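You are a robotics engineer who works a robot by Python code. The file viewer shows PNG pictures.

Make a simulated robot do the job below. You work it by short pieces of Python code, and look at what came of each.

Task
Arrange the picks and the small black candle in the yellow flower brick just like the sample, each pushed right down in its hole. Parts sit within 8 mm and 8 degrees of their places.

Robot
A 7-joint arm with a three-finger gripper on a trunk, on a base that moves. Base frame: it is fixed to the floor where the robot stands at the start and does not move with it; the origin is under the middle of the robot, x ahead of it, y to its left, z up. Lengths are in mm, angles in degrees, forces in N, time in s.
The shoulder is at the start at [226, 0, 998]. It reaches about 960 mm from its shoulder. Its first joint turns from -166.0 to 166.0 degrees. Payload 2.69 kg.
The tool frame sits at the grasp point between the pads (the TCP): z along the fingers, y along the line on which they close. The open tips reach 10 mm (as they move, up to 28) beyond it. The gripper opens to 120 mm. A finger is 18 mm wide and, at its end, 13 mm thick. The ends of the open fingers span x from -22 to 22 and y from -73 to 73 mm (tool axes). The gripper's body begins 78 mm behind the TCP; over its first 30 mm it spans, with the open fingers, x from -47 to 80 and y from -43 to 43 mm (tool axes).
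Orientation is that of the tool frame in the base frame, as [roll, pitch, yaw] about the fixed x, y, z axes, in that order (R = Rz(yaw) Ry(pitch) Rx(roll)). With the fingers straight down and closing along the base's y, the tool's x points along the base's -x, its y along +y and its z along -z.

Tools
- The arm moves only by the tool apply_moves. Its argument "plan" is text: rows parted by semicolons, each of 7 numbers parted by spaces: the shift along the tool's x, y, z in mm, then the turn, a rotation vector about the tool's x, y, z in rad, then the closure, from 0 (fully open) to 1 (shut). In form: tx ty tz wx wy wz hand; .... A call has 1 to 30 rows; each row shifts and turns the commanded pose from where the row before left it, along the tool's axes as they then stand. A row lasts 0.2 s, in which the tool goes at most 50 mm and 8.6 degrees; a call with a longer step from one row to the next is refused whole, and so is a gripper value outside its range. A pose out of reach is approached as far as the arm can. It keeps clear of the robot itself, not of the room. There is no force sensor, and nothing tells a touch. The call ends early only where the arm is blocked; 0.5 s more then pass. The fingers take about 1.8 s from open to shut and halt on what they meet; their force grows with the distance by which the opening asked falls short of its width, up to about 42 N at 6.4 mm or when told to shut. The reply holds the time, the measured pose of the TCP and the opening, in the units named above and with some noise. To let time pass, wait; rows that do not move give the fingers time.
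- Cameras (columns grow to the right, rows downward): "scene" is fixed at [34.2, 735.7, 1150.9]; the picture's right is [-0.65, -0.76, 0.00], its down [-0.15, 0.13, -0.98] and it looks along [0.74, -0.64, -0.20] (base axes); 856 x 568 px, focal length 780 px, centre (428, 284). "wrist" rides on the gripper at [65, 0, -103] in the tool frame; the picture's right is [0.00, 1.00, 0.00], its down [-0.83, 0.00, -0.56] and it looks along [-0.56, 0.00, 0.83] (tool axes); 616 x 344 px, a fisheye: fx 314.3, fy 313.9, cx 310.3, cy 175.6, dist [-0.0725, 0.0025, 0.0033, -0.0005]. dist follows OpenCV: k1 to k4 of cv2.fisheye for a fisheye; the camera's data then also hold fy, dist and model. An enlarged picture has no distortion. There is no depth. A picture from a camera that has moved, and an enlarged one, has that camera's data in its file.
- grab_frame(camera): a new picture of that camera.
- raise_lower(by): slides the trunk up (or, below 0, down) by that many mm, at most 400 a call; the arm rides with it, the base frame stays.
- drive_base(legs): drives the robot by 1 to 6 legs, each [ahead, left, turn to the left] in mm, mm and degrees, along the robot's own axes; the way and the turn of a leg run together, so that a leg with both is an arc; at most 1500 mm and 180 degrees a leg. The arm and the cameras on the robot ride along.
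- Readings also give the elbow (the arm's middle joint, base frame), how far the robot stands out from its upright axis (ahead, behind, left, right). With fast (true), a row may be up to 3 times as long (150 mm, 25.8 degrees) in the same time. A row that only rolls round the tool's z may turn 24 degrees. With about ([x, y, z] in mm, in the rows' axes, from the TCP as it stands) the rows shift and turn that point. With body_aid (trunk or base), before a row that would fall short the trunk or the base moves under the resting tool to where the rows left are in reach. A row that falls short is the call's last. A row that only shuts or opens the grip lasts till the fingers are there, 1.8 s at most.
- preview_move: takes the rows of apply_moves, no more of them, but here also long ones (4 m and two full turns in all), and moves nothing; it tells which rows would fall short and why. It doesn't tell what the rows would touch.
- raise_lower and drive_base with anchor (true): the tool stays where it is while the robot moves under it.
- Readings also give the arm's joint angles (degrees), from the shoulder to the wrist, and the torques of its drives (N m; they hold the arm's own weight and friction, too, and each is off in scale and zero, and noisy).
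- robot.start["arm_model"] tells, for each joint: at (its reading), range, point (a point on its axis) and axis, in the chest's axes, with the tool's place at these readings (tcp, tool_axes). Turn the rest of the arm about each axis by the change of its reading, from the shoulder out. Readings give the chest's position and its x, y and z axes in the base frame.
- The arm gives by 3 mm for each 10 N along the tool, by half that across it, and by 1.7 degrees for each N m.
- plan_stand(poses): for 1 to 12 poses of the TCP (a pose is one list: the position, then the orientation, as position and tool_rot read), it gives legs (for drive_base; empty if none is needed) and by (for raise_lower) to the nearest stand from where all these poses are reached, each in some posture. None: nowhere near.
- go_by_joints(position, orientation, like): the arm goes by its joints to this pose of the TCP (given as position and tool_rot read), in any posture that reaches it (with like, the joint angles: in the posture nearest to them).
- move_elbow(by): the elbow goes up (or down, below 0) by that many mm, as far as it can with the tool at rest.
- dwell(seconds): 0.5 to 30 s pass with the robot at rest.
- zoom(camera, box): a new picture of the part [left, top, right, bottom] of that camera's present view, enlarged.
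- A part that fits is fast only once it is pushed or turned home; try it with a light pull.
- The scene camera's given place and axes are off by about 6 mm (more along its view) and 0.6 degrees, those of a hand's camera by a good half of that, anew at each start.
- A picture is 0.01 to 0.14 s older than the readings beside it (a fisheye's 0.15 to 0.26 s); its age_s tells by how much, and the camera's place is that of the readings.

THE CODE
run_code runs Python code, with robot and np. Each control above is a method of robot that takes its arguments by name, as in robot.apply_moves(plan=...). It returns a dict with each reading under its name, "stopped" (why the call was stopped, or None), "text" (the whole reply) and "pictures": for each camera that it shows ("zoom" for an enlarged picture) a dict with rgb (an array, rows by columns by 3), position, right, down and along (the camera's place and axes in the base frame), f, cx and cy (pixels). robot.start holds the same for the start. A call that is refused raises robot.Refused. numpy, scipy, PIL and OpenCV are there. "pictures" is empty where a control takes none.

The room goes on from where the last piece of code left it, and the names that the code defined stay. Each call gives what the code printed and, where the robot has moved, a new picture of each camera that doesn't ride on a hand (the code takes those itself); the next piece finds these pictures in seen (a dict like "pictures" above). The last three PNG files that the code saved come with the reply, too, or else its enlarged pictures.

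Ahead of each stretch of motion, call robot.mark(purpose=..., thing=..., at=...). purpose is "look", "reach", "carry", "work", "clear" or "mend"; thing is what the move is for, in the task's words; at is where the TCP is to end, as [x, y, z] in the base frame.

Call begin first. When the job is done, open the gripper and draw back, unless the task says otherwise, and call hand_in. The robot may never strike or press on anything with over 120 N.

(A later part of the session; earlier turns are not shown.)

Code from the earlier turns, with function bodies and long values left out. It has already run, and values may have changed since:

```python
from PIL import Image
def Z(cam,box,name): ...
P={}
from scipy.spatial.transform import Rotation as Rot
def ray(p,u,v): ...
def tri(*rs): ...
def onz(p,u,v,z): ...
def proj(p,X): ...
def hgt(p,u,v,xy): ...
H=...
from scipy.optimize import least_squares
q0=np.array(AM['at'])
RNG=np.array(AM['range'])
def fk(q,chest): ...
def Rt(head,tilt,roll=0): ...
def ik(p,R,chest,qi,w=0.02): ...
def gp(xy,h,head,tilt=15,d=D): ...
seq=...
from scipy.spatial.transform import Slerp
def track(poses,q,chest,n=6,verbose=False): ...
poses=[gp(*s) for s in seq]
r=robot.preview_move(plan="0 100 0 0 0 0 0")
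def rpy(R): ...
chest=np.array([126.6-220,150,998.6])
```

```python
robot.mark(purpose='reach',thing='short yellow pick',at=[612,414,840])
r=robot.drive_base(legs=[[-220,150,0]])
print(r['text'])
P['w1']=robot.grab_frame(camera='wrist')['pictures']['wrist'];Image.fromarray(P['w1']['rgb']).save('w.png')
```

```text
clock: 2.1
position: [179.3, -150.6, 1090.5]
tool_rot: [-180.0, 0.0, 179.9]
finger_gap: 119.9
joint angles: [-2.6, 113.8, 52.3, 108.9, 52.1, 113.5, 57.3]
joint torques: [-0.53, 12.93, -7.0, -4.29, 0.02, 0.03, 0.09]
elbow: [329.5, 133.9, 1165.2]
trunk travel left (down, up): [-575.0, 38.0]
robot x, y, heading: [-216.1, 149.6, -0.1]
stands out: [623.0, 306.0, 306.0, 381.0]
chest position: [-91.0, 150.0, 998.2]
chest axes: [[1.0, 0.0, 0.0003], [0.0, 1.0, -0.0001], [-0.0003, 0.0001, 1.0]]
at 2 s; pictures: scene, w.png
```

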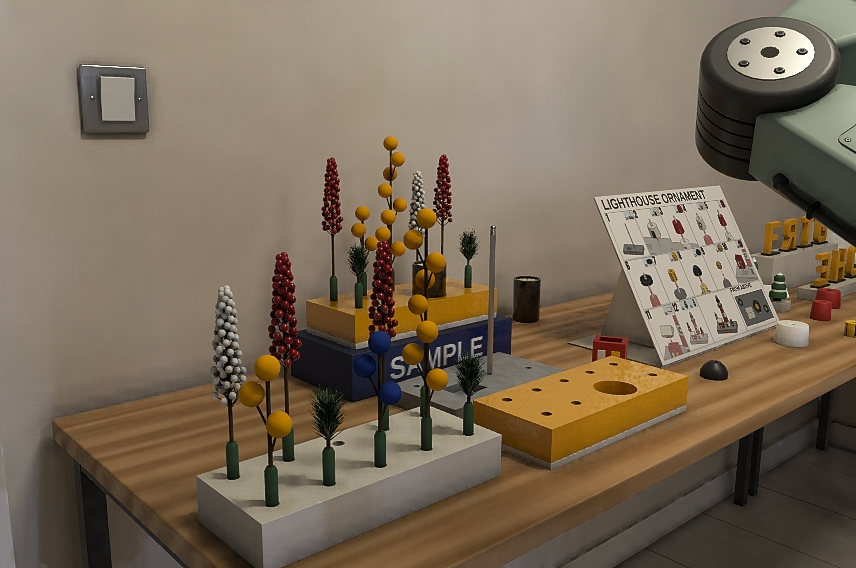

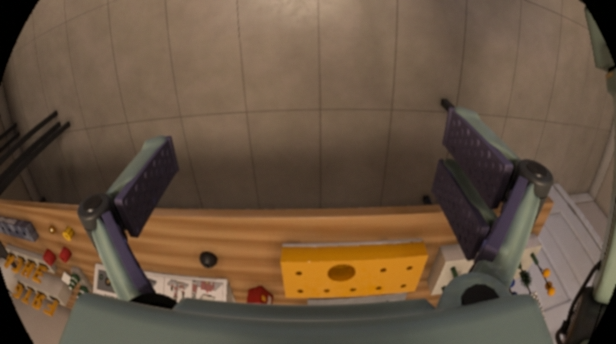

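```python
ST={}
def upd(r):
    if 'position' in r:
        ST['p']=np.array(r['position'],float);ST['R']=Rot.from_euler('xyz',r['tool_rot'],degrees=True).as_matrix()
        ST['q']=np.array(r['joint angles']);ST['chest']=np.array(r['chest position']);ST['gap']=r['finger_gap'];ST['r']=r
    return r
upd(r)
def ZW(box,name,key):
    z=robot.zoom(camera='wrist',box=box)
    P[key]=z['pictures']['zoom'];P[key]['tp']=ST['p'].copy();P[key]['tR']=ST['R'].copy()
    Image.fromarray(P[key]['rgb']).save(name+'.png');return z
z=ZW([275,200,435,330],'a','w1_a');print(z['text'])
pv=np.array([490,-10,960.]);Rv=Rt(0,15)
q1,e=ik(pv,Rv,ST['chest'],np.array([78.9,70.8,-84.7,115.6,23,-43.7,-127.7]),w=0.003);print(q1,e)
try:
    r=upd(robot.go_by_joints(position=[float(x) for x in pv],orientation=[float(x) for x in rpy(Rv)],like=[float(x) for x in q1]))
    print(r['text'])
    P['w2']=robot.grab_frame(camera='wrist')['pictures']['wrist'];Image.fromarray(P['w2']['rgb']).save('w.png')
except robot.Refused as ex: print('refused',ex)
```

```text
3.24 times; it has an f, cx and cy of its own
[ 101.5   76.5  -80.5  142.1   35.9  -49.9 -127.5] 8.688311746410125e-05
refused it found no way there; nothing moved
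at 2 s; pictures: scene, a.png
```

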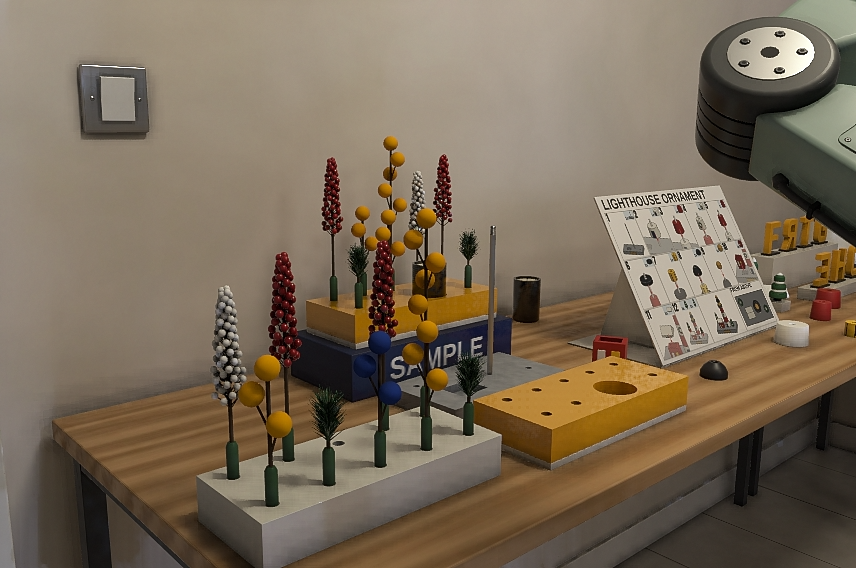

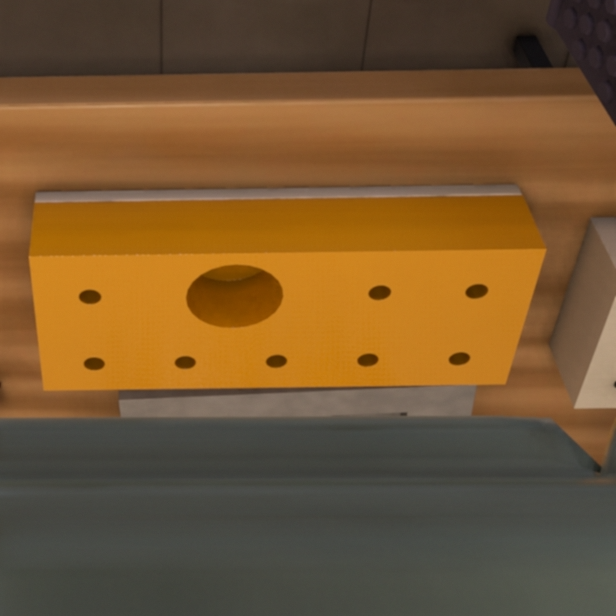

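```python
from scipy.optimize import minimize
chest=ST['chest'];qa=ST['q'].copy()
def bez(qa,qm1,qm2,qb,s): return (1-s)**3*qa+3*(1-s)**2*s*qm1+3*(1-s)*s*s*qm2+s**3*qb
def plan_joint(qa,qb,N=16):
    pa=fk(qa,chest)[0];pb=fk(qb,chest)[0]
    def f(x):
        res=[];prev=None
        for s in np.linspace(0,1,N+1):
            q=bez(qa,x[:7],x[7:],qb,s);p_,R_,pts=fk(q,chest)
            if prev is not None:
                res+=list((p_-prev[0]))+list(Rot.from_matrix(prev[1].T@R_).as_rotvec()*120)+list((q-prev[2])*1.5)
            res+=list(np.maximum(0,q-RNG[:,1]+2)*20)+list(np.maximum(0,RNG[:,0]+2-q)*20)
            prev=(p_,R_,q)
        return np.array(res)
    x0=np.r_[qa+(qb-qa)/3,qa+(qb-qa)*2/3]
    s=least_squares(f,x0,max_nfev=30)
    return s.x,s.cost
pv=np.array([520,30,950.])
for name,qi in dict(right=[78.9,70.8,-84.7,115.6,23,-43.7,-127.7],left=[-25.7,42.1,58.8,115.6,11.1,-78,136.7],right2=[69.7,44.5,-62,115.6,-153,55.6,19.6]).items():
    qb,e=ik(pv,Rt(0,15),chest,np.array(qi),w=0.003)
    x,c=plan_joint(qa,qb);print(name,qb,e,c)
    for s in np.linspace(0,1,9):
        q=bez(qa,x[:7],x[7:],qb,s);p_,R_,pts=fk(q,chest)
        print('  ',q,p_,R_[:,2].round(1),R_[:,0].round(1),pts[3])
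```

```text
right [  91.7   73.6  -81.3  140.7   28.4  -57.  -123.8] 7.139502112772095e-05 32080.225529491185
   [ -2.6 113.8  52.3 108.9  52.1 113.5  57.3] [ 180.3 -148.9 1091.2] [-0.  0. -1.] [-1.  0.  0.] [ 330.6  136.6 1163.2]
   [  7.4  77.3  38.1  94.8  32.4 113.4  32.3] [ 193.3 -145.5 1107.9] [-0.9  0.  -0.5] [-0.5 -0.2  0.9] [360.4  82.3 945.8]
   [ 26.   55.5  15.   89.   16.5 111.2   6.8] [ 233.2 -116.8 1126.7] [-0.9  0.3  0.2] [ 0.1 -0.3  0.9] [288.9   3.2 822.4]
   [ 49.1  45.7 -12.8  89.9   4.8 105.  -18.6] [ 281.   -79.9 1116.5] [-0.7  0.6  0.5] [ 0.2 -0.5  0.8] [199.  -57.9 771.3]
   [ 72.8  44.8 -41.3  96.1  -2.1  92.7 -43.3] [ 324.3  -41.2 1097.1] [-0.3  0.7  0.6] [ 0.1 -0.6  0.8] [ 111.8 -103.6  761.7]
   [ 92.9  50.1 -66.5 105.8  -3.7  72.4 -66.8] [ 372.7   -8.9 1070.9] [0.1 0.8 0.6] [-0.1 -0.6  0.8] [  26.8 -136.6  778.3]
   [105.4  58.6 -84.3 117.5   0.5  42.  -88.4] [ 435.8    3.2 1035.8] [0.5 0.7 0.5] [-0.2 -0.5  0.8] [ -39.6 -157.3  813.8]
   [ 106.4   67.4  -90.6  129.7   11.    -0.5 -107.6] [503.4  -0.9 990. ] [0.9 0.3 0.2] [-0.1 -0.3  1. ] [ -50.9 -178.6  859.6]
   [  91.7   73.6  -81.3  140.7   28.4  -57.  -123.8] [520.  30. 950.] [ 1.   0.  -0.3] [0.3 0.  1. ] [  33.6 -197.7  901.6]
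left [-31.4  39.1  59.5 140.8   9.  -97.5 143.5] 7.241291734200979e-05 17732.353297784946
   [ -2.6 113.8  52.3 108.9  52.1 113.5  57.3] [ 180.3 -148.9 1091.2] [-0.  0. -1.] [-1.  0.  0.] [ 330.6  136.6 1163.2]
   [-26.2 110.7  52.9 114.8  48.4  89.4  68. ] [ 233.3 -136.6 1078.7] [-0.2 -0.3 -0.9] [-1.  -0.1  0.2] [ 316.6  270.3 1145.6]
   [-45.2 104.6  60.8 121.9  43.   64.2  79.2] [ 285.4 -123.5 1051.6] [-0.2 -0.7 -0.7] [-0.9 -0.1  0.4] [ 273.3  372.4 1105.3]
   [-58.9  95.9  72.5 129.2  36.5  38.3  90.5] [ 335.7 -107.5 1032.3] [-0.1 -0.9 -0.4] [-0.8 -0.1  0.6] [ 222.   438.4 1045.9]
   [-66.9  85.5  84.3 136.1  29.5  11.6 101.9] [ 388.2  -84.8 1024.4] [ 0.2 -1.   0. ] [-0.7 -0.1  0.7] [181.9 466.7 973.4]
   [-68.7  73.9  92.5 141.5  22.6 -15.5 113. ] [ 437.   -58.1 1012.9] [ 0.5 -0.8  0.2] [-0.5 -0.1  0.8] [167.3 459.1 897.1]
   [-63.7  61.9  93.5 144.6  16.5 -42.8 123.8] [473.4 -37.4 994.7] [ 0.8 -0.5  0.2] [-0.3 -0.1  0.9] [180.7 418.2 826.8]
   [-51.4  50.1  83.8 144.7  11.8 -70.3 134.1] [499.9 -15.9 979.5] [ 1.  -0.3  0.1] [-0.1 -0.1  1. ] [210.  345.9 770.1]
   [-31.4  39.1  59.5 140.8   9.  -97.5 143.5] [520.  30. 950.] [ 1.  -0.  -0.3] [0.3 0.  1. ] [230.5 249.5 730.2]
right2 [  79.5   41.7  -62.3  140.8 -150.2   73.8   24.2] 7.519708463927346e-05 24447.908679063585
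   [ -2.6 113.8  52.3 108.9  52.1 113.5  57.3] [ 180.3 -148.9 1091.2] [-0.  0. -1.] [-1.  0.  0.] [ 330.6  136.6 1163.2]
   [ -0.2  86.6  50.   97.2  26.5 113.2  49. ] [ 185.2 -126.5 1094.5] [-0.8  0.1 -0.6] [-0.6 -0.   0.8] [369.7 124.1 999.7]
   [  6.4  65.7  46.2  94.    4.2 113.1  38. ] [ 207.9  -94.  1103.9] [-0.9  0.4  0. ] [-0.  -0.1  1. ] [342.1  87.1 872.2]
   [ 16.1  50.4  40.   97.2 -16.3 112.5  26.2] [ 241.7  -57.  1096.4] [-0.6  0.7  0.4] [ 0.3 -0.2  0.9] [285.7  46.2 789.7]
   [ 28.1  40.3  30.4 104.9 -36.8 110.5  15.7] [ 285.5  -21.9 1074.6] [-0.1  0.9  0.4] [ 0.4 -0.3  0.9] [226.4  13.4 743.5]
   [ 41.4  34.9  16.3 115.1 -58.8 106.5   8.3] [ 341.7    3.8 1043.1] [0.3 0.9 0.1] [ 0.4 -0.3  0.9] [177.7 -12.3 722.5]
   [ 55.1  33.7  -3.2 125.9 -83.9  99.5   5.9] [ 406.5   12.6 1008. ] [ 0.7  0.7 -0.1] [ 0.4 -0.2  0.9] [141.7 -36.7 718.3]
   [  68.1   36.1  -29.   135.1 -113.8   88.9   10.6] [469.8  10.  978.4] [ 0.9  0.3 -0.3] [ 0.4 -0.1  0.9] [113.4 -63.7 725.7]
   [  79.5   41.7  -62.3  140.8 -150.2   73.8   24.2] [520.  30. 950.] [ 1.   0.  -0.3] [0.3 0.  1. ] [ 85.6 -92.  740.6]
at 2 s; pictures: none, as the robot has not moved
```

```python
def rows_from(p0,R0,way,hands):
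    rows=[]
    if np.isscalar(hands): hands=[hands]*len(way)
    for (p_,R_),h in zip(way,hands):
        t=R0.T@(np.array(p_)-p0);w=Rot.from_matrix(R0.T@R_).as_rotvec()
        rows.append('%.2f %.2f %.2f %.5f %.5f %.5f %.3f'%(*t,*w,h));p0,R0=np.array(p_,float),R_
    return '; '.join(rows)
WAY={}
for name,qi in dict(right=[78.9,70.8,-84.7,115.6,23,-43.7,-127.7],left=[-25.7,42.1,58.8,115.6,11.1,-78,136.7]).items():
    qb,e=ik(pv,Rt(0,15),chest,np.array(qi),w=0.003)
    x,c=plan_joint(qa,qb)
    way=[fk(bez(qa,x[:7],x[7:],qb,s),chest)[:2] for s in np.linspace(0,1,13)[1:]]
    WAY[name]=(x,qb)
    print(name,robot.preview_move(plan=rows_from(ST['p'],ST['R'],way,0))['text'])
    print(name,robot.preview_move(plan=rows_from(ST['p'],ST['R'],way+poses[:7],0))['text'])
print('direct',robot.preview_move(plan=rows_from(ST['p'],ST['R'],[(pv,Rt(0,15))],0))['text'])
q,e=ik(*gp(H['B2'],80,0),chest,np.array([-25.7,42.1,58.8,115.6,11.1,-78,136.7]),w=0.003)
print(track(poses,q,chest,verbose=True))
```

```text
right every row is in reach
right would fall short: row 13, 14, 15, 16, 17, 18, 19 (row 13: joint 5 at its end (1 is at the shoulder); short by 325.0 mm and 0.0 degrees; another posture of the arm reaches the last pose; with body_aid the robot looks for a place from which the rows are in reach)
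left would fall short: row 11, 12 (row 11: joint 4, 5 at its end (1 is at the shoulder); short by 27.0 mm and 14.0 degrees; another posture of the arm reaches the last pose; with body_aid the robot looks for a place from which the rows are in reach)
left would fall short: row 11, 12, 13, 14, 15, 16, 17, 18, 19 (row 11: joint 4, 5 at its end (1 is at the shoulder); short by 27.0 mm and 14.0 degrees; another posture of the arm reaches the last pose; with body_aid the robot looks for a place from which the rows are in reach)
direct would fall short: row 1 (row 1: joint 2, 6 at its end (1 is at the shoulder); short by 351.0 mm and 155.0 degrees; another posture of the arm reaches the last pose; with body_aid the robot looks for a place from which the rows are in reach)
[-88.2  47.3  72.7 110.2 -42.8 -41.5 172. ] [ 51.1 420.6 761.9] 0.0
[-30.4  41.8  66.8 110.6  13.5 -71.2 130.3] [241.1 248.5 739. ] 0.0
[-70.5 104.6 124.   82.1 -58.9  23.  134.3] [ 154.7  473.2 1069.6] 0.0
[ -11.7  124.   147.    99.6 -161.3   37.5  172. ] [ 321.2  195.3 1175. ] 184.4
[-48.6 104.9 147.   47.  -45.6  72.8 111.6] [ 258.4  404.  1062.3] 0.0
[  -5.9  124.   147.    94.3 -163.4   35.1  172. ] [ 324.2  163.3 1175. ] 196.4
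[ -44.4  124.   147.   110.9 -135.8   44.5  172. ] [ 247.6  356.4 1175. ] 129.1
[  -7.3  124.   147.   106.8 -164.    46.8  172. ] [ 323.8  170.9 1175. ] 208.8
[ -35.6  124.   147.   101.2 -158.1   41.8  172. ] [ 276.1  317.9 1175. ] 181.0
[ -16.7  124.   147.    99.1 -156.3   38.8  172. ] [ 316.2  222.  1175. ] 174.5
[ -49.2  124.   147.   110.8 -140.1   44.8  172. ] [ 229.2  376.  1175. ] 142.2
[ -24.8  124.   147.   113.8 -155.1   51.1  172. ] [ 303.   264.5 1175. ] 177.9
[ -41.2  124.   147.    99.2 -152.5   38.1  172. ] [ 258.6  343.  1175. ] 162.5
[ -37.9  124.   138.   102.9 -123.4   31.5  172. ] [ 270.5  323.7 1177.8] 61.9
[ -65.4  123.   142.7  105.1 -102.2   38.6  165.8] [ 160.2  429.4 1171. ] 0.0
[ -35.4  124.   147.   111.3 -127.1   44.5  172. ] [ 276.7  316.9 1175. ] 99.9
(np.float64(0.0), np.float64(208.8))
at 2 s; pictures: scene
```

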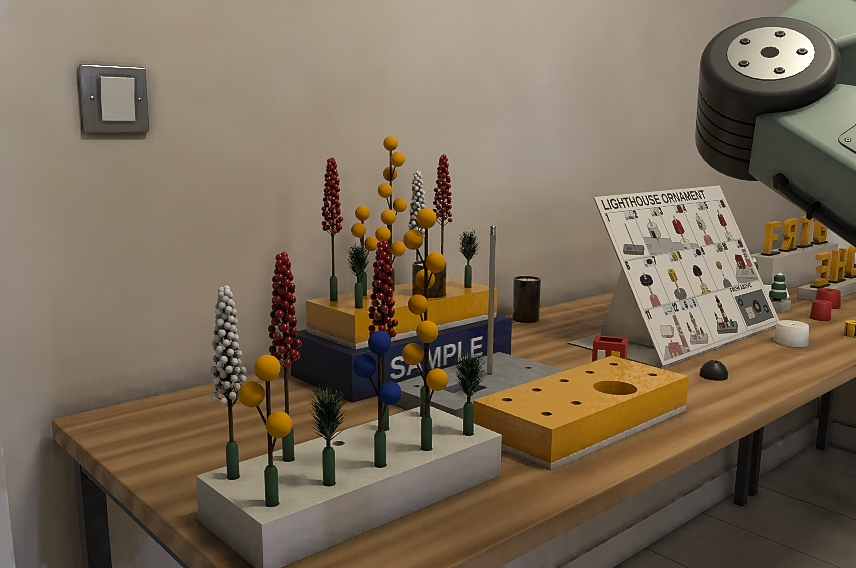

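```python
pv=np.array([530,20,945.])
qb,e=ik(pv,Rt(0,15),chest,np.array([85,80,-86,135,23,-50,-118]),w=0.003);print(qb)
x,c=plan_joint(qa,qb)
def dev(qa,qb):
    pa=fk(qa,chest)[0];pb=fk(qb,chest)[0];u=(pb-pa);m=0;zmin=1e9;L=0;pr=pa
    for s in np.linspace(0,1,21):
        p_=fk(qa+(qb-qa)*s,chest)[0];t=np.clip((p_-pa)@u/(u@u),0,1);m=max(m,np.linalg.norm(p_-pa-t*u));zmin=min(zmin,p_[2]-min(pa[2],pb[2]));L+=np.linalg.norm(p_-pr);pr=p_
    return round(m),round(zmin),round(L)
for s in [.3,.4,.5,.6,.7]:
    qm=bez(qa,x[:7],x[7:],qb,s);print(s,qm,fk(qm,chest)[0],dev(qa,qm),dev(qm,qb))
def g(qm):
    res=[]
    for A,B in((qa,qm),(qm,qb)):
        ps=[fk(A+(B-A)*s,chest) for s in np.linspace(0,1,7)]
        res.append(sum(np.linalg.norm(a[0]-b[0])+60*Rot.from_matrix(a[1].T@b[1]).magnitude() for a,b in zip(ps,ps[1:]))+0.5*np.linalg.norm(B-A))
    return sum(res)
o=minimize(g,bez(qa,x[:7],x[7:],qb,.5),bounds=[(a+4,b-4) for a,b in RNG],method='L-BFGS-B',options=dict(maxiter=40))
qm=o.x;print(qm,o.fun,fk(qm,chest),dev(qa,qm),dev(qm,qb))
```

```text
[  92.6   80.4  -84.9  138.5   26.4  -51.6 -117. ]
0.3 [ 33.7  50.7   5.9  88.2  11.4 110.3  -0.7] [ 252.6 -104.  1121.3] (90, 0, 245) (330, 0, 897)
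0.4 [ 52.4  45.1 -16.4  89.6   2.4 104.9 -20.3] [ 290.5  -75.1 1108.5] (147, 0, 406) (265, 0, 707)
0.5 [ 71.   45.1 -38.8  94.   -3.6  95.5 -39.6] [ 326.   -46.1 1091.6] (208, 0, 581) (203, 0, 543)
0.6 [ 87.6  49.2 -59.5 100.8  -6.2  80.9 -58. ] [ 364.2  -20.9 1070.6] (274, 0, 773) (146, 0, 397)
0.7 [100.   56.2 -76.3 109.3  -4.9  60.  -75.4] [ 410.6   -6.  1044.3] (344, 0, 991) (94, 0, 265)
[111.1 -16.7 -86.  120.9 -11.7  62.4 -71.9] 1491.165918688349 (array([ 341.7,   32. , 1028.3]), array([[-0.2,  1. , -0.1],
       [-1. , -0.2, -0.1],
       [-0.1,  0.1,  1. ]]), array([[   9. ,  150. , 1098.2],
       [   9. ,  150. ,  998.2],
       [  20.1,  178.9,  894.7],
       [  78.1,  231.6,  652.7],
       [ 181.2,  174.6,  678. ],
       [ 358.6,   52.5,  794.4],
       [ 353.6,   46.4,  863.9]])) (198, -15, 657) (61, 0, 270)
at 2 s; pictures: none, as the robot has not moved
```

```python
def gbj(p_,R_,like):
    return upd(robot.go_by_joints(position=[float(v) for v in p_],orientation=[float(v) for v in rpy(R_)],like=[float(v) for v in like]))
try:
    r=gbj(pv,Rt(0,15),qb);print('direct',r['text'])
except robot.Refused as ex:
    print('refused',ex)
    ss=np.linspace(0,0.72,400);ps=[fk(bez(qa,x[:7],x[7:],qb,s),chest)[:2] for s in ss]
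    cum=np.r_[0,np.cumsum([Rot.from_matrix(a[1].T@b[1]).magnitude() for a,b in zip(ps,ps[1:])])]
    n=int(np.ceil(np.degrees(cum[-1])/8.0));print(n,np.degrees(cum[-1]))
    way=[ps[min(399,np.searchsorted(cum,c_))] for c_ in np.linspace(0,cum[-1],n+1)[1:]]
    plan=rows_from(ST['p'],ST['R'],way,np.linspace(0,0.68,n))
    print(robot.preview_move(plan=plan)['text'])
```

```text
refused it found no way there; nothing moved
26 206.35775068619836
every row is in reach
at 2 s; pictures: scene
```

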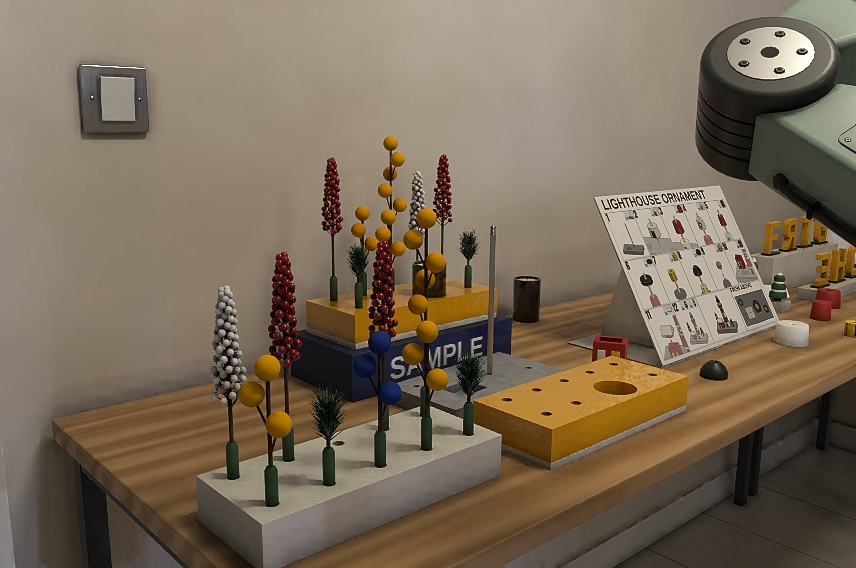

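```python
r=upd(robot.apply_moves(plan=plan));print(r['text'])
print(dev(ST['q'],qb))
```

```text
clock: 7.9
position: [420.7, -3.4, 1038.3]
tool_rot: [-11.8, -58.7, -104.5]
finger_gap: 38.2
joint angles: [11.5, 31.4, 43.0, 111.1, -68.8, 95.2, -27.3]
joint torques: [-0.09, 15.98, -2.6, 7.17, 0.85, -1.29, 0.1]
elbow: [205.5, 85.9, 704.4]
joints allow a turn about the tool's z of: [200.0, -150.0]
trunk travel left (down, up): [-575.0, 38.0]
robot x, y, heading: [-216.6, 150.0, -0.1]
stands out: [682.0, 306.0, 306.0, 387.0]
chest position: [-91.2, 150.3, 997.7]
chest axes: [[1.0, 0.0, 0.0], [0.0, 1.0, 0.0], [0.0, 0.0, 1.0]]
(357, 0, 946)
at 8 s; pictures: scene
```

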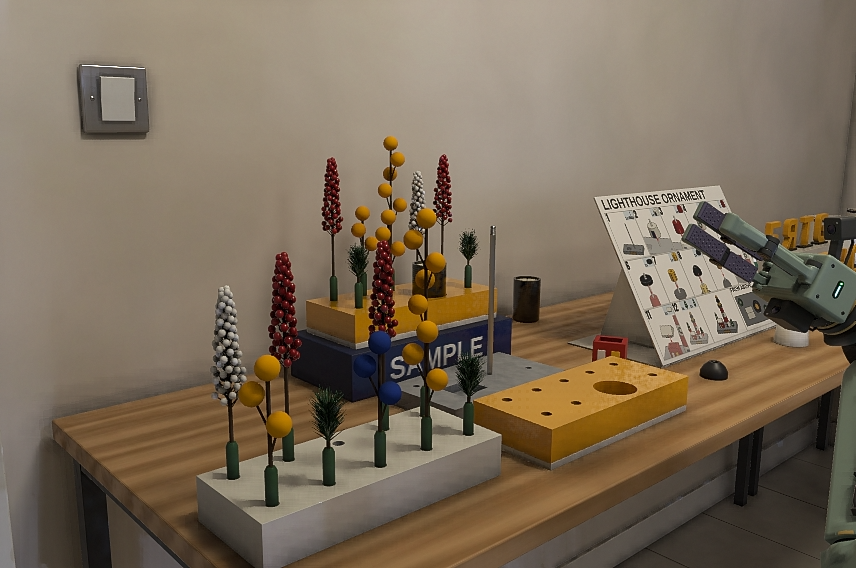

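```python
P['s_g1']=Z('scene',[670,190,856,340],'a');P['s_g1']['tp']=ST['p'].copy();P['s_g1']['tR']=ST['R'].copy()
P['w2']=robot.grab_frame(camera='wrist')['pictures']['wrist'];Image.fromarray(P['w2']['rgb']).save('w.png')
qa=ST['q'].copy();chest=ST['chest']
for pv_ in ([530,20,945.],[560,60,1000.],[520,200,950.],[500,380,900.]):
  for qi in ([85,80,-86,135,23,-50,-118],[85,60,-76,135,23,-50,-140],[85,100,-96,135,23,-50,-90]):
    q_,e=ik(np.array(pv_),Rt(0,15),chest,np.array(qi,float),w=0.003);print(pv_,q_,round(e),dev(qa,q_))
```

```text
[530, 20, 945.0] [  92.5   80.5  -84.8  138.4   26.5  -51.5 -117. ] 0 (357, 0, 947)
[530, 20, 945.0] [  89.3   61.9  -76.5  138.4   30.5  -60.6 -137. ] 0 (311, 0, 831)
[530, 20, 945.0] [ 93.1 100.  -92.3 138.4  17.3 -44.1 -92.5] 0 (406, 0, 1072)
[560, 60, 1000.0] [  81.8   86.5  -76.9  134.7   32.4  -59.1 -113.9] 0 (392, 0, 987)
[560, 60, 1000.0] [  76.3   69.3  -68.2  134.7   32.3  -68.8 -130.8] 0 (342, 0, 867)
[560, 60, 1000.0] [ 85.  107.1 -85.3 134.7  27.8 -48.5 -91.6] 0 (447, 0, 1130)
[520, 200, 950.0] [  61.4   80.2  -84.   144.2   15.3  -85.6 -103.1] 0 (391, 0, 987)
[520, 200, 950.0] [  57.9   60.8  -76.4  144.2    9.7  -89.9 -122.3] 0 (319, 0, 839)
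[520, 200, 950.0] [ 62.3 102.8 -91.4 144.2  19.7 -78.7 -81.4] 0 (471, 0, 1167)
[500, 380, 900.0] [  26.2   74.1  -89.7  133.     0.9 -107.8  -96.9] 0 (386, 0, 1023)
[500, 380, 900.0] [  24.7   56.4  -81.3  133.   -12.4 -106.  -115.4] 0 (321, 0, 883)
[500, 380, 900.0] [  24.7   94.9  -98.7  133.    16.1 -104.7  -75.4] 0 (462, 0, 1208)
at 8 s; pictures: a.png, w.png
```

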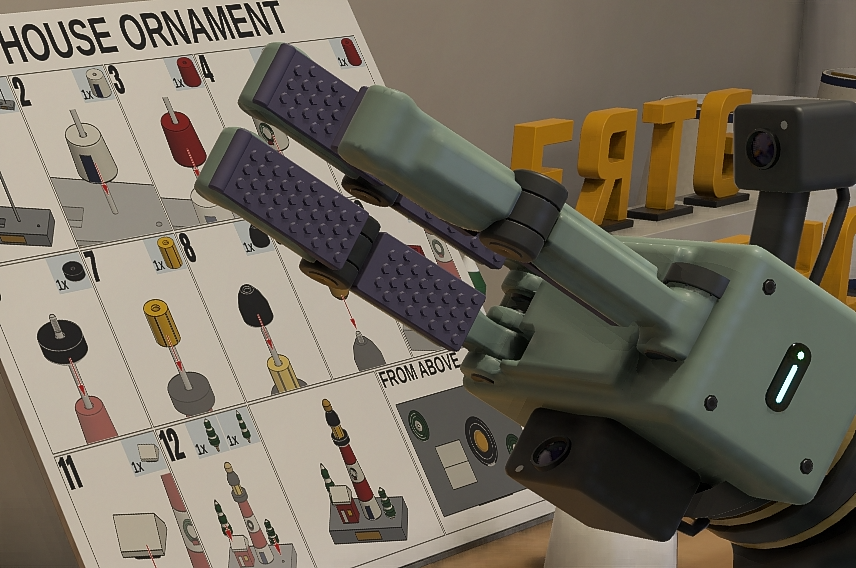

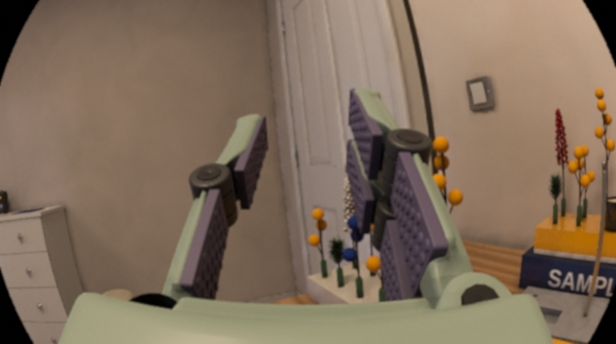

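```python
pv=np.array([530,20,945.])
qb,e=ik(pv,Rt(0,15),chest,np.array([85,65,-78,135,23,-50,-132.]),w=0.003);print(qb)
try:
    r=gbj(pv,Rt(0,15),qb);print('direct',r['text'])
    P['w3']=robot.grab_frame(camera='wrist')['pictures']['wrist'];Image.fromarray(P['w3']['rgb']).save('w.png')
except robot.Refused as ex:
    print('refused',ex)
    o=minimize(g,(qa+qb)/2,bounds=[(a+4,b-4) for a,b in RNG],method='L-BFGS-B',options=dict(maxiter=60))
    qm=o.x;print(qm,o.fun,fk(qm,chest),dev(qa,qm),dev(qm,qb))
```

```text
[  90.7   67.5  -79.3  138.4   29.7  -57.8 -131.2]
direct clock: 13.2
position: [529.1, 20.0, 945.1]
tool_rot: [-179.8, -75.0, -0.4]
finger_gap: 38.2
joint angles: [90.8, 68.7, -79.8, 138.3, 29.4, -57.2, -129.9]
joint torques: [-0.92, 12.46, 9.2, 2.15, -1.03, 1.23, 0.04]
elbow: [37.8, -187.9, 872.1]
trunk travel left (down, up): [-575.0, 38.0]
robot x, y, heading: [-216.6, 150.0, -0.1]
stands out: [781.0, 306.0, 306.0, 416.0]
chest position: [-91.2, 150.3, 997.9]
chest axes: [[1.0, 0.0, 0.0], [0.0, 1.0, 0.0], [0.0, 0.0, 1.0]]
at 13 s; pictures: scene, w.png
```

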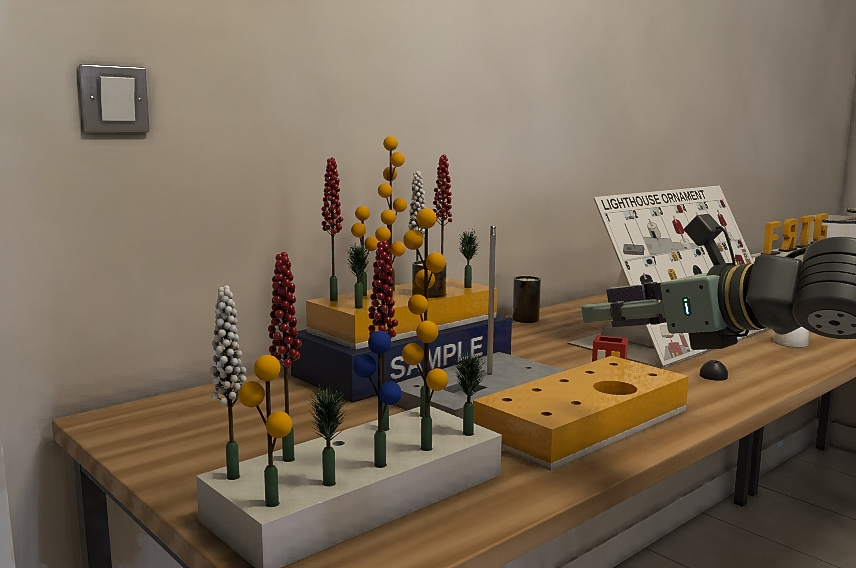

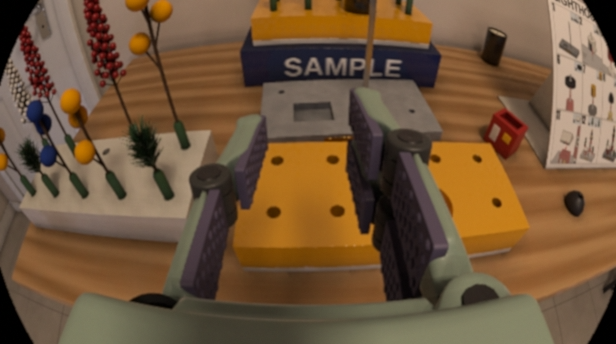

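```python
P['w3']['tp']=ST['p'].copy();P['w3']['tR']=ST['R'].copy()
ZW([220,90,420,290],'a','w3_a');ZW([400,20,560,260],'b','w3_b');ZW([90,100,220,240],'c','w3_c')
for k in ['w3_a','w3_b','w3_c']:print({a:v for a,v in P[k].items() if a in('f','cx','cy','position')})
```

```text
{'position': array([ 448.6,   21.6, 1034. ]), 'f': 871.5, 'cx': 275.1, 'cy': 259.6}
{'position': array([ 448.6,   21.6, 1034. ]), 'f': 502.7, 'cx': -102.0, 'cy': 418.2}
{'position': array([ 448.6,   21.6, 1034. ]), 'f': 984.1, 'cx': 908.7, 'cy': 332.2}
at 13 s; pictures: a.png, b.png, c.png
```

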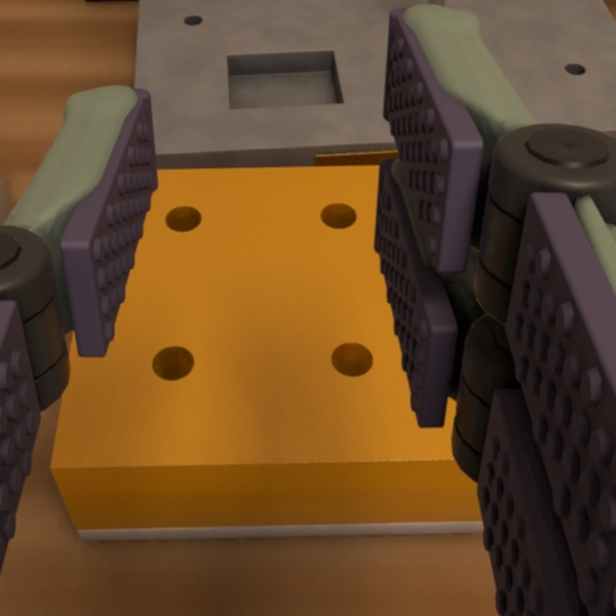

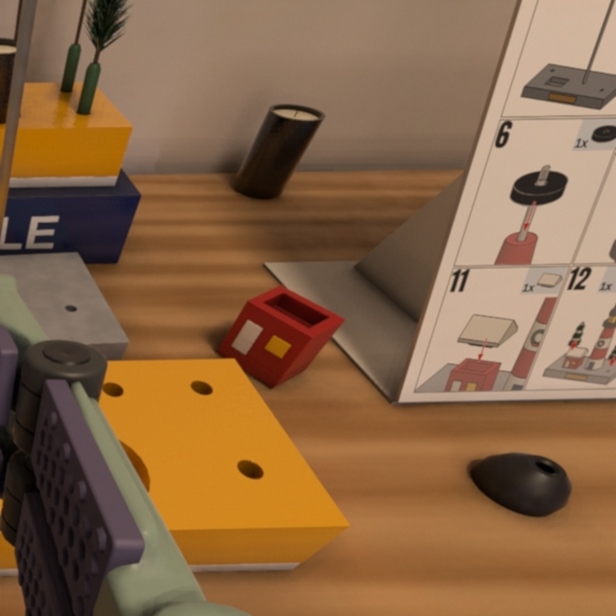

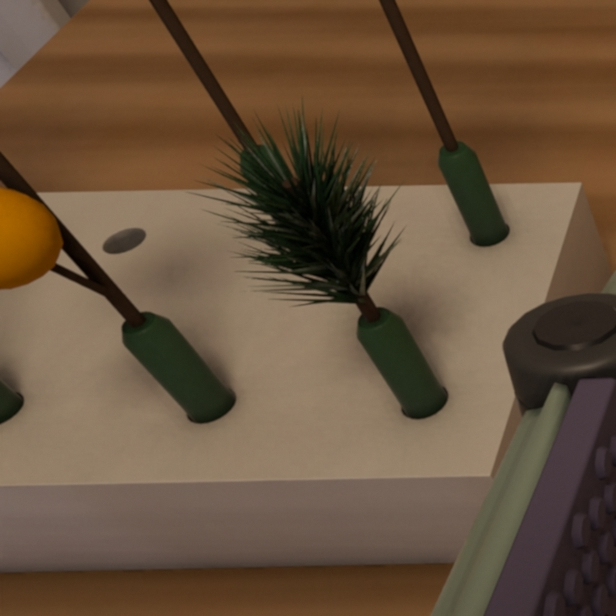

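```python
P['s_g2']=Z('scene',[565,205,775,360],'a');P['s_g2']['tp']=ST['p'].copy();P['s_g2']['tR']=ST['R'].copy()
ZW([240,0,450,120],'b','w3_d');ZW([455,10,545,100],'c','w3_e')
```

```text
at 13 s; pictures: a.png, b.png, c.png
```

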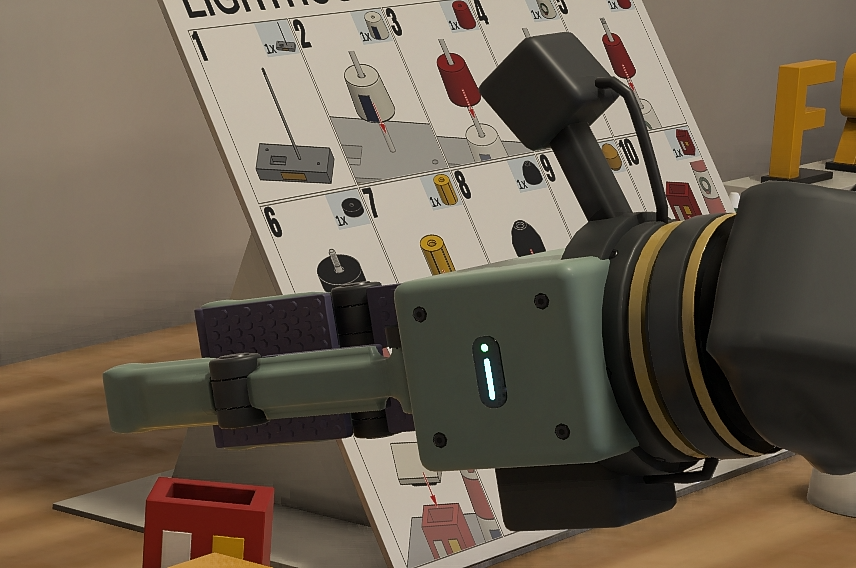

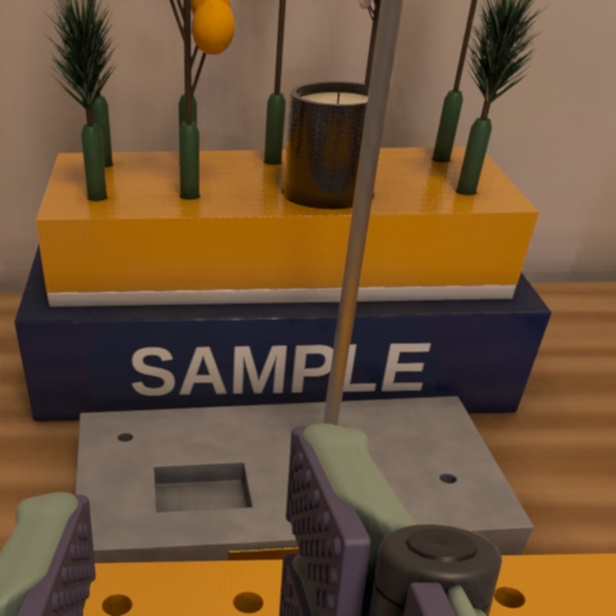

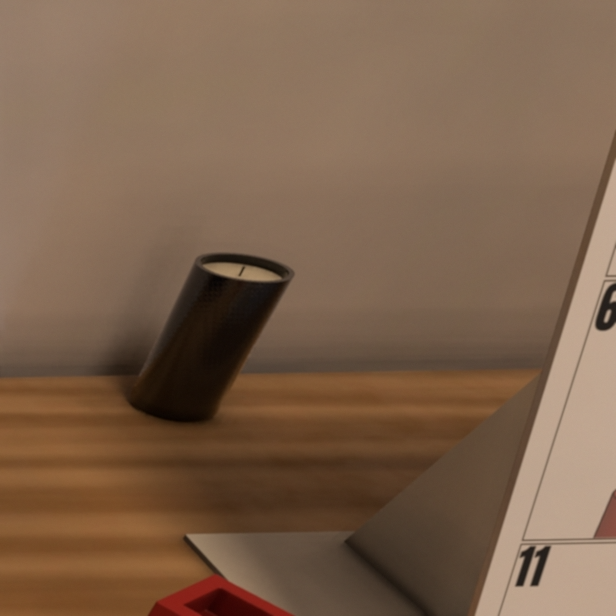

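```python
from scipy import ndimage as ndi
def hole(p,u,v,rad=30):
    g=p['rgb'].astype(float)[...,:2].mean(2);g=ndi.gaussian_filter(g,1)
    u=int(u);v=int(v);a,b,c,d=max(0,v-rad),v+rad,max(0,u-rad),u+rad
    w=g[a:b,c:d];hi=np.median(w);lo=g[v-2:v+3,u-2:u+3].mean()
    lab,n=ndi.label(w<hi-0.4*(hi-lo));m=ndi.binary_fill_holes(lab==lab[v-a,u-c])
    ys,xs=np.nonzero(m);return (xs.mean()+c,ys.mean()+a,xs.max()-xs.min()+1,ys.max()-ys.min()+1)
OBS=[]
def add(key,d,refine=False,s=1.0,rad=32):
    for n,uv in d.items():
        if refine:
            h=hole(P[key],*uv,rad=rad);print(key,n,np.array(h));uv=h[:2]
        OBS.append((key,n,np.array(uv,float),s))
add('s_brick',dict(B1=(153,217),B2=(261,181),B3=(360,148),B4=(454,117),B5=(541,88),F1=(297,268),F2=(404,229),F5=(682,126)),True,0.5)
add('w0_b',dict(F5=(210,165),B5=(196,256),B4=(294,255)),True,0.5,24)
add('w1_a',dict(F5=(90,296),B5=(94,363),B4=(185,362),B3=(276,361),B2=(367,359),B1=(459,358),F2=(379,292),F1=(476,291)),True,0.5,20)
add('w3_a',dict(B1=(183,218),B2=(338,215),F1=(173,362),F2=(352,359)),True,0.5)
add('w3_b',dict(B5=(201,387),F5=(250,469)),True,0.5,22)
add('s_brick',dict(c1=(319,324),c2=(814,131),c3=(534,58),c4=(30,219),g1=(231,101),C=(547,174)),s=1.5)
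add('w0_b',dict(c2=(154,109),c3=(135,291),g1=(238,366)),s=1.5)
add('w1_a',dict(c1=(545,248),c2=(29,255),c3=(43,390),c4=(506,384),C=(235,296)),s=1.5)
add('w3_a',dict(c1=(52,466),g1=(575,69),g2=(193,20)),s=1.5)
add('w3_b',dict(c2=(349,524),c3=(237,359),g1=(71,308)),s=1.5)
add('s_supply',dict(g2=(610,66),b3=(397,223),sc3=(846,200)),s=1.5)
add('w3_c',dict(b3=(124,240),sc3=(491,477)),s=1.5)
add('s_candle',dict(wick=(408,166)),s=1.5);add('w3_e',dict(wick=(243,266)),s=1.5)
add('s_sample',dict(m1=(226,387),m2=(803,277),m4=(27,327)),s=1.5);add('w3_d',dict(m1=(37,218),m2=(537,212),m4=(57,153)),s=1.5)
def camfix(p,dx):
    Rc=np.column_stack([p['right'],p['down'],p['along']]);U,_,Vt=np.linalg.svd(Rc);Rc=U@Vt
    q=dict(p);q['position']=np.array(p['position'])+Rc@dx[:3];Rn=Rc@Rot.from_rotvec(np.radians(dx[3:6])).as_matrix()
    q['right'],q['down'],q['along']=Rn.T;return q
CAL=dict(s=np.zeros(6),w=np.zeros(6));X={}
def vid(k): return k.split('_')[0]
def bundle(extra=None,show=True):
    names=sorted({o[1] for o in OBS});views=sorted({vid(o[0]) for o in OBS if o[0][0]=='w'})
    for n in names:
        if n not in X:
            rs=[ray(P[o[0]],*o[2]) for o in OBS if o[1]==n]
            X[n]=tri(*rs)[0] if len(rs)>1 else rs[0][0]+rs[0][1]*(808-rs[0][0][2])/rs[0][1][2]
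    x0=np.r_[CAL['s'],CAL['w'],np.zeros(6*len(views)),np.concatenate([X[n] for n in names])]
    nv=12+6*len(views)
    def f(x,rep=False):
        pts={n:x[nv+3*i:nv+3*i+3] for i,n in enumerate(names)};cams={}
        res=[]
        for k,n,uv,s in OBS:
            if k not in cams:
                cams[k]=camfix(P[k],x[:6]) if k[0]=='s' else camfix(P[k],x[6:12]+x[12+6*views.index(vid(k)):][:6])
            e=proj(cams[k],pts[n])-uv;res+=list(e/s)
            if rep and np.abs(e/s).max()>2.5:print('big',k,n,e)
        res+=list(x[:3]/6)+list(x[3:6]/.6)+list(x[6:9]/3)+list(x[9:12]/.35)
        res+=list((x[12:nv].reshape(-1,6)/np.array([.5,.5,.5,.08,.08,.08])).ravel())
        top=[pts[n][2] for n in names if n[0] in 'BFCc'];res+=list((np.array(top)-np.mean(top))/.1)
        top=[pts[n][2] for n in names if n[0] in 'bf' or n[:2]=='sc'];res+=list((np.array(top)-np.mean(top))/.1)
        if extra:res+=list(extra(x,pts))
        return np.array(res)
    s=least_squares(f,x0,loss='soft_l1',f_scale=2);f(s.x,True)
    CAL['s']=s.x[:6];CAL['w']=s.x[6:12];CAL['v']={v:s.x[12+6*i:18+6*i] for i,v in enumerate(views)}
    for i,n in enumerate(names):X[n]=s.x[nv+3*i:nv+3*i+3]
    sd=np.sqrt(np.diag(np.linalg.pinv(s.jac.T@s.jac)))
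    print('cost',s.cost,len(s.fun),'scene',CAL['s'].round(2).tolist(),'wrist',CAL['w'].round(2).tolist(),sd[6:12].round(2).tolist())
    print({k:v.round(2).tolist() for k,v in CAL['v'].items()})
    if show:
        for i,n in enumerate(names):print(n,X[n],sd[nv+3*i:nv+3*i+3])
bundle()
```

```text
s_brick B1 [152.8 217.1  38.   13. ]
s_brick B2 [260.5 181.3  36.   12. ]
s_brick B3 [360.9 147.9  36.   11. ]
s_brick B4 [454.3 116.8  34.   11. ]
s_brick B5 [541.5  87.8  34.   10. ]
s_brick F1 [296.9 268.1  39.   15. ]
s_brick F2 [404.3 228.6  38.   14. ]
s_brick F5 [682.4 126.2  35.   11. ]
w0_b F5 [209.8 165.2  25.   20. ]
w0_b B5 [195.8 255.8  23.   17. ]
w0_b B4 [294.3 254.1  23.   17. ]
w1_a F5 [ 89.5 296.4  22.   14. ]
w1_a B5 [ 93.8 363.2  21.   13. ]
w1_a B4 [184.9 362.   21.   13. ]
w1_a B3 [276.  360.8  21.   13. ]
w1_a B2 [367.3 359.5  21.   14. ]
w1_a B1 [459.  358.2  21.   13. ]
w1_a F2 [379.3 292.2  23.   15. ]
w1_a F1 [476.1 290.9  23.   15. ]
w3_a B1 [183.1 218.8  37.   26. ]
w3_a B2 [338.3 215.9  36.   25. ]
w3_a F1 [172.5 363.1  42.   35. ]
w3_a F2 [351.5 359.5  42.   34. ]
w3_b B5 [201.4 387.6  22.   14. ]
w3_b F5 [250.1 469.3  26.   19. ]
cost 9.436556770430318 161 scene [0.42, 7.66, 5.56, 0.03, 0.46, -0.35] wrist [1.35, 2.63, -2.11, 0.32, -0.22, 0.52] [0.95, 0.92, 3.01, 0.11, 0.12, 0.15]
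{'w0': [0.04, 0.13, -0.07, -0.03, 0.02, 0.01], 'w1': [-0.02, -0.09, -0.02, 0.03, -0.0, 0.01], 'w3': [0.01, 0.03, 0.04, 0.01, -0.02, 0.01]}
B1 [665.4  54.  807.9] [2.3 0.8 2.6]
B2 [666.3  -2.2 807.9] [2.2 0.7 2.6]
B3 [667.2 -58.4 807.9] [2.2 0.7 2.6]
B4 [ 668.  -114.7  807.9] [2.2 0.6 2.6]
B5 [ 668.9 -170.8  807.9] [2.2 0.6 2.6]
C [605.8 -87.  807.9] [2.2 0.9 2.6]
F1 [602.3  53.1 807.9] [2.1 0.7 2.6]
F2 [603.1  -3.1 807.9] [2.1 0.6 2.6]
F5 [ 605.8 -171.8  807.9] [2.1 0.6 2.6]
b3 [692.1 287.6 805.6] [2.6 1.5 2.6]
c1 [566.6  84.9 807.9] [2.1 0.9 2.6]
c2 [ 571.  -205.2  807.9] [2.1 0.7 2.6]
c3 [ 695.7 -203.5  807.9] [2.3 0.9 2.6]
c4 [690.8  87.7 807.9] [2.5 1.1 2.6]
g1 [ 786.3 -121.9  783.5] [2.6 1.  2.8]
g2 [831.1  61.8 782.8] [3.  1.2 2.8]
m1 [907.7 109.6 877.8] [3.3 1.3 2.6]
m2 [ 908.3 -177.7  878.5] [3.6 2.1 2.8]
m4 [1030.4  112.7  877.6] [3.9 1.6 2.7]
sc3 [595.7 136.1 805.5] [2.2 1.  2.6]
wick [1053.1 -413.1  843.5] [5.6 4.3 3.1]
at 13 s; pictures: none, as the robot has not moved
```

```python
def cam(k): return camfix(P[k],CAL['s'] if k[0]=='s' else CAL['w']+CAL['v'].get(vid(k),0))
SUV=dict(b1=(105,319),b2=(258,270),b3=(397,223),b4=(522,184),b5=(635,147),f1=(213,392),f2=(371,336),f3=(512,285),f4=(639,240),f5=(755,198))
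S={n:onz(cam('s_supply'),*uv,X['b3'][2]) for n,uv in SUV.items()};print(S)
from scipy.interpolate import PchipInterpolator
CMD=dict(p=pv.copy(),R=Rt(0,15),h=0.68)
def path(wps,vmax=42,wmax=7.5,acc=14,vend=None,blend=True):
    """smooth rows through waypoints [(p,R)], eased at both ends"""
    ps=[CMD['p']]+[np.array(w[0],float) for w in wps];Rs=[CMD['R']]+[w[1] for w in wps]
    d=[max(np.linalg.norm(b-a),np.degrees(Rot.from_matrix(A.T@B).magnitude())*vmax/wmax,1e-3) for a,b,A,B in zip(ps,ps[1:],Rs,Rs[1:])]
    t=np.r_[0,np.cumsum(d)]
    rv=np.array([Rot.from_matrix(R_@Rs[0].T).as_rotvec() for R_ in Rs])
    fp=PchipInterpolator(t,np.array(ps));fr=PchipInterpolator(t,rv)
    tt=np.linspace(0,t[-1],600);PP=fp(tt);RV=fr(tt);RR=Rot.from_rotvec(RV)
    ds=np.maximum(np.linalg.norm(np.diff(PP,axis=0),axis=1),np.degrees((RR[:-1].inv()*RR[1:]).magnitude())*vmax/wmax)
    s=np.r_[0,np.cumsum(ds)];L=s[-1]
    for n in range(1,80):
        k=np.arange(n);v=np.minimum(vmax,np.minimum(acc*(k+1),(vend or acc)+acc*(n-1-k)*(0.7)))
        if v.sum()>=L:break
    ss=np.cumsum(v)*L/v.sum();ti=np.interp(ss,s,tt)
    return [(fp(u),Rot.from_rotvec(fr(u)).as_matrix()@Rs[0]) for u in ti]
def run(way,hand=None,check=True,**kw):
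    n=len(way)
    hs=[CMD['h']]*n if hand is None else (list(np.linspace(CMD['h'],hand,n+1)[1:]) if np.isscalar(hand) else list(hand))
    for i in range(0,n,30):
        w=way[i:i+30];plan=rows_from(CMD['p'],CMD['R'],w,hs[i:i+30])
        if check:
            t=robot.preview_move(plan=plan)['text']
            if 'every row' not in t: print('PREVIEW',t);return None
        r=upd(robot.apply_moves(plan=plan,**kw))
        CMD['p'],CMD['R'],CMD['h']=np.array(w[-1][0],float),w[-1][1],hs[i:i+30][-1]
        if r['stopped']: print('STOPPED',r['text']);CMD['p'],CMD['R']=ST['p'].copy(),ST['R'].copy();return r
    print('t',r['clock'],'p',ST['p'],'err',ST['p']-CMD['p'],'rot err',np.degrees(Rot.from_matrix(ST['R']@CMD['R'].T).as_rotvec()).round(2).tolist(),'gap',ST['gap'],'\n q',ST['q'],'elbow',r['elbow'],'tq',r['joint torques'])
    return r
def ZS(box,name,key):
    P[key]=Z('scene',box,name);P[key]['tp']=ST['p'].copy();P[key]['tR']=ST['R'].copy()
def W(key,name='w'):
    P[key]=robot.grab_frame(camera='wrist')['pictures']['wrist'];P[key]['tp']=ST['p'].copy();P[key]['tR']=ST['R'].copy()
    if name:Image.fromarray(P[key]['rgb']).save(name+'.png')
R0=Rt(0,15)
pre=np.array([S['f1'][0]-72,S['f1'][1],805.6+50])
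way=path([([535,250,905],R0),(pre,R0)])
print(len(way))
r=run(way,0.73)
if r:
    W('w4');ZW([220,60,420,260],'a','w4_a');ZS([200,330,480,568],'b','s_g3')
```

```text
{'b1': array([688.5, 413.4, 805.6]), 'b2': array([689.4, 351.2, 805.6]), 'b3': array([692.3, 287.3, 805.6]), 'b4': array([692.5, 225.7, 805.6]), 'b5': array([694.2, 163.4, 805.6]), 'f1': array([617. , 411.6, 805.6]), 'f2': array([617.6, 349.6, 805.6]), 'f3': array([618.9, 287.4, 805.6]), 'f4': array([619.6, 225.7, 805.6]), 'f5': array([620.9, 162.9, 805.6])}
12
t 16.1 p [543.2 412.  853.3] err [-1.8  0.4 -2.3] rot err [-0.05, 0.1, -0.09] gap 33.3 
 q [  22.7   62.   -87.9  121.6  -10.2  -99.  -104.2] elbow [313.0, 60.1, 830.2] tq [-0.61, 14.45, 9.03, 5.14, -1.45, 0.57, -0.01]
at 16 s; pictures: scene, w.png, a.png, b.png
```

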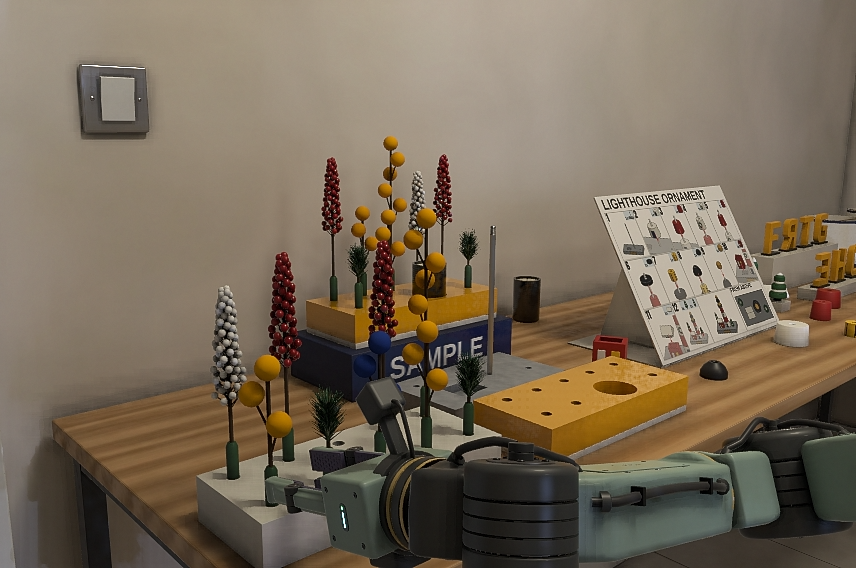

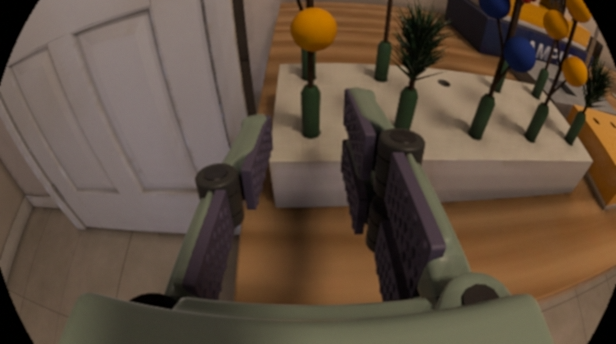

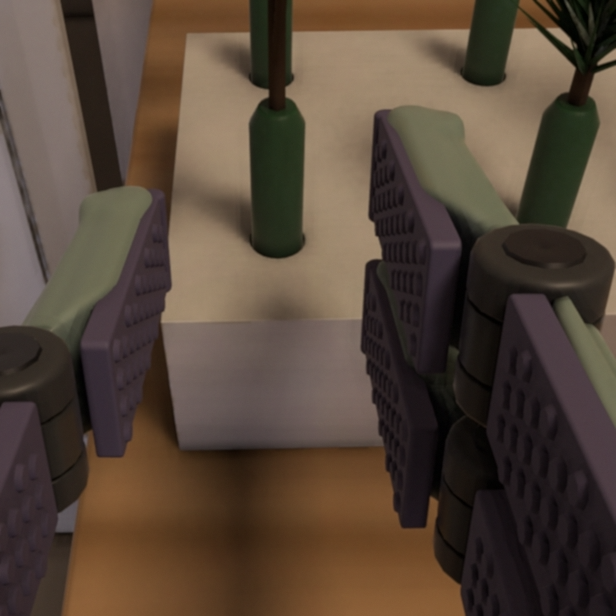

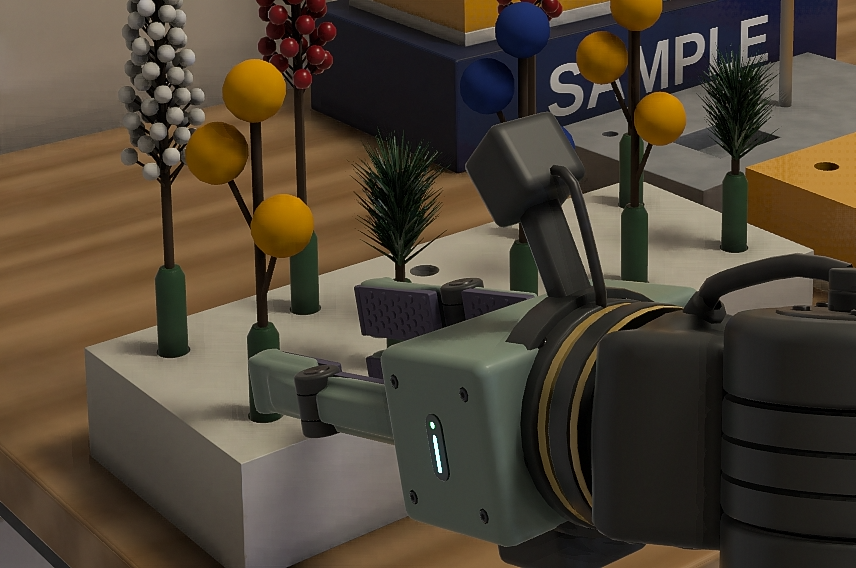

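```python
ZW([380,40,616,200],'a','w4_b');ZS([270,430,390,520],'b','s_g4');ZW([170,70,300,240],'c','w4_c')
```

```text
at 16 s; pictures: a.png, b.png, c.png
```

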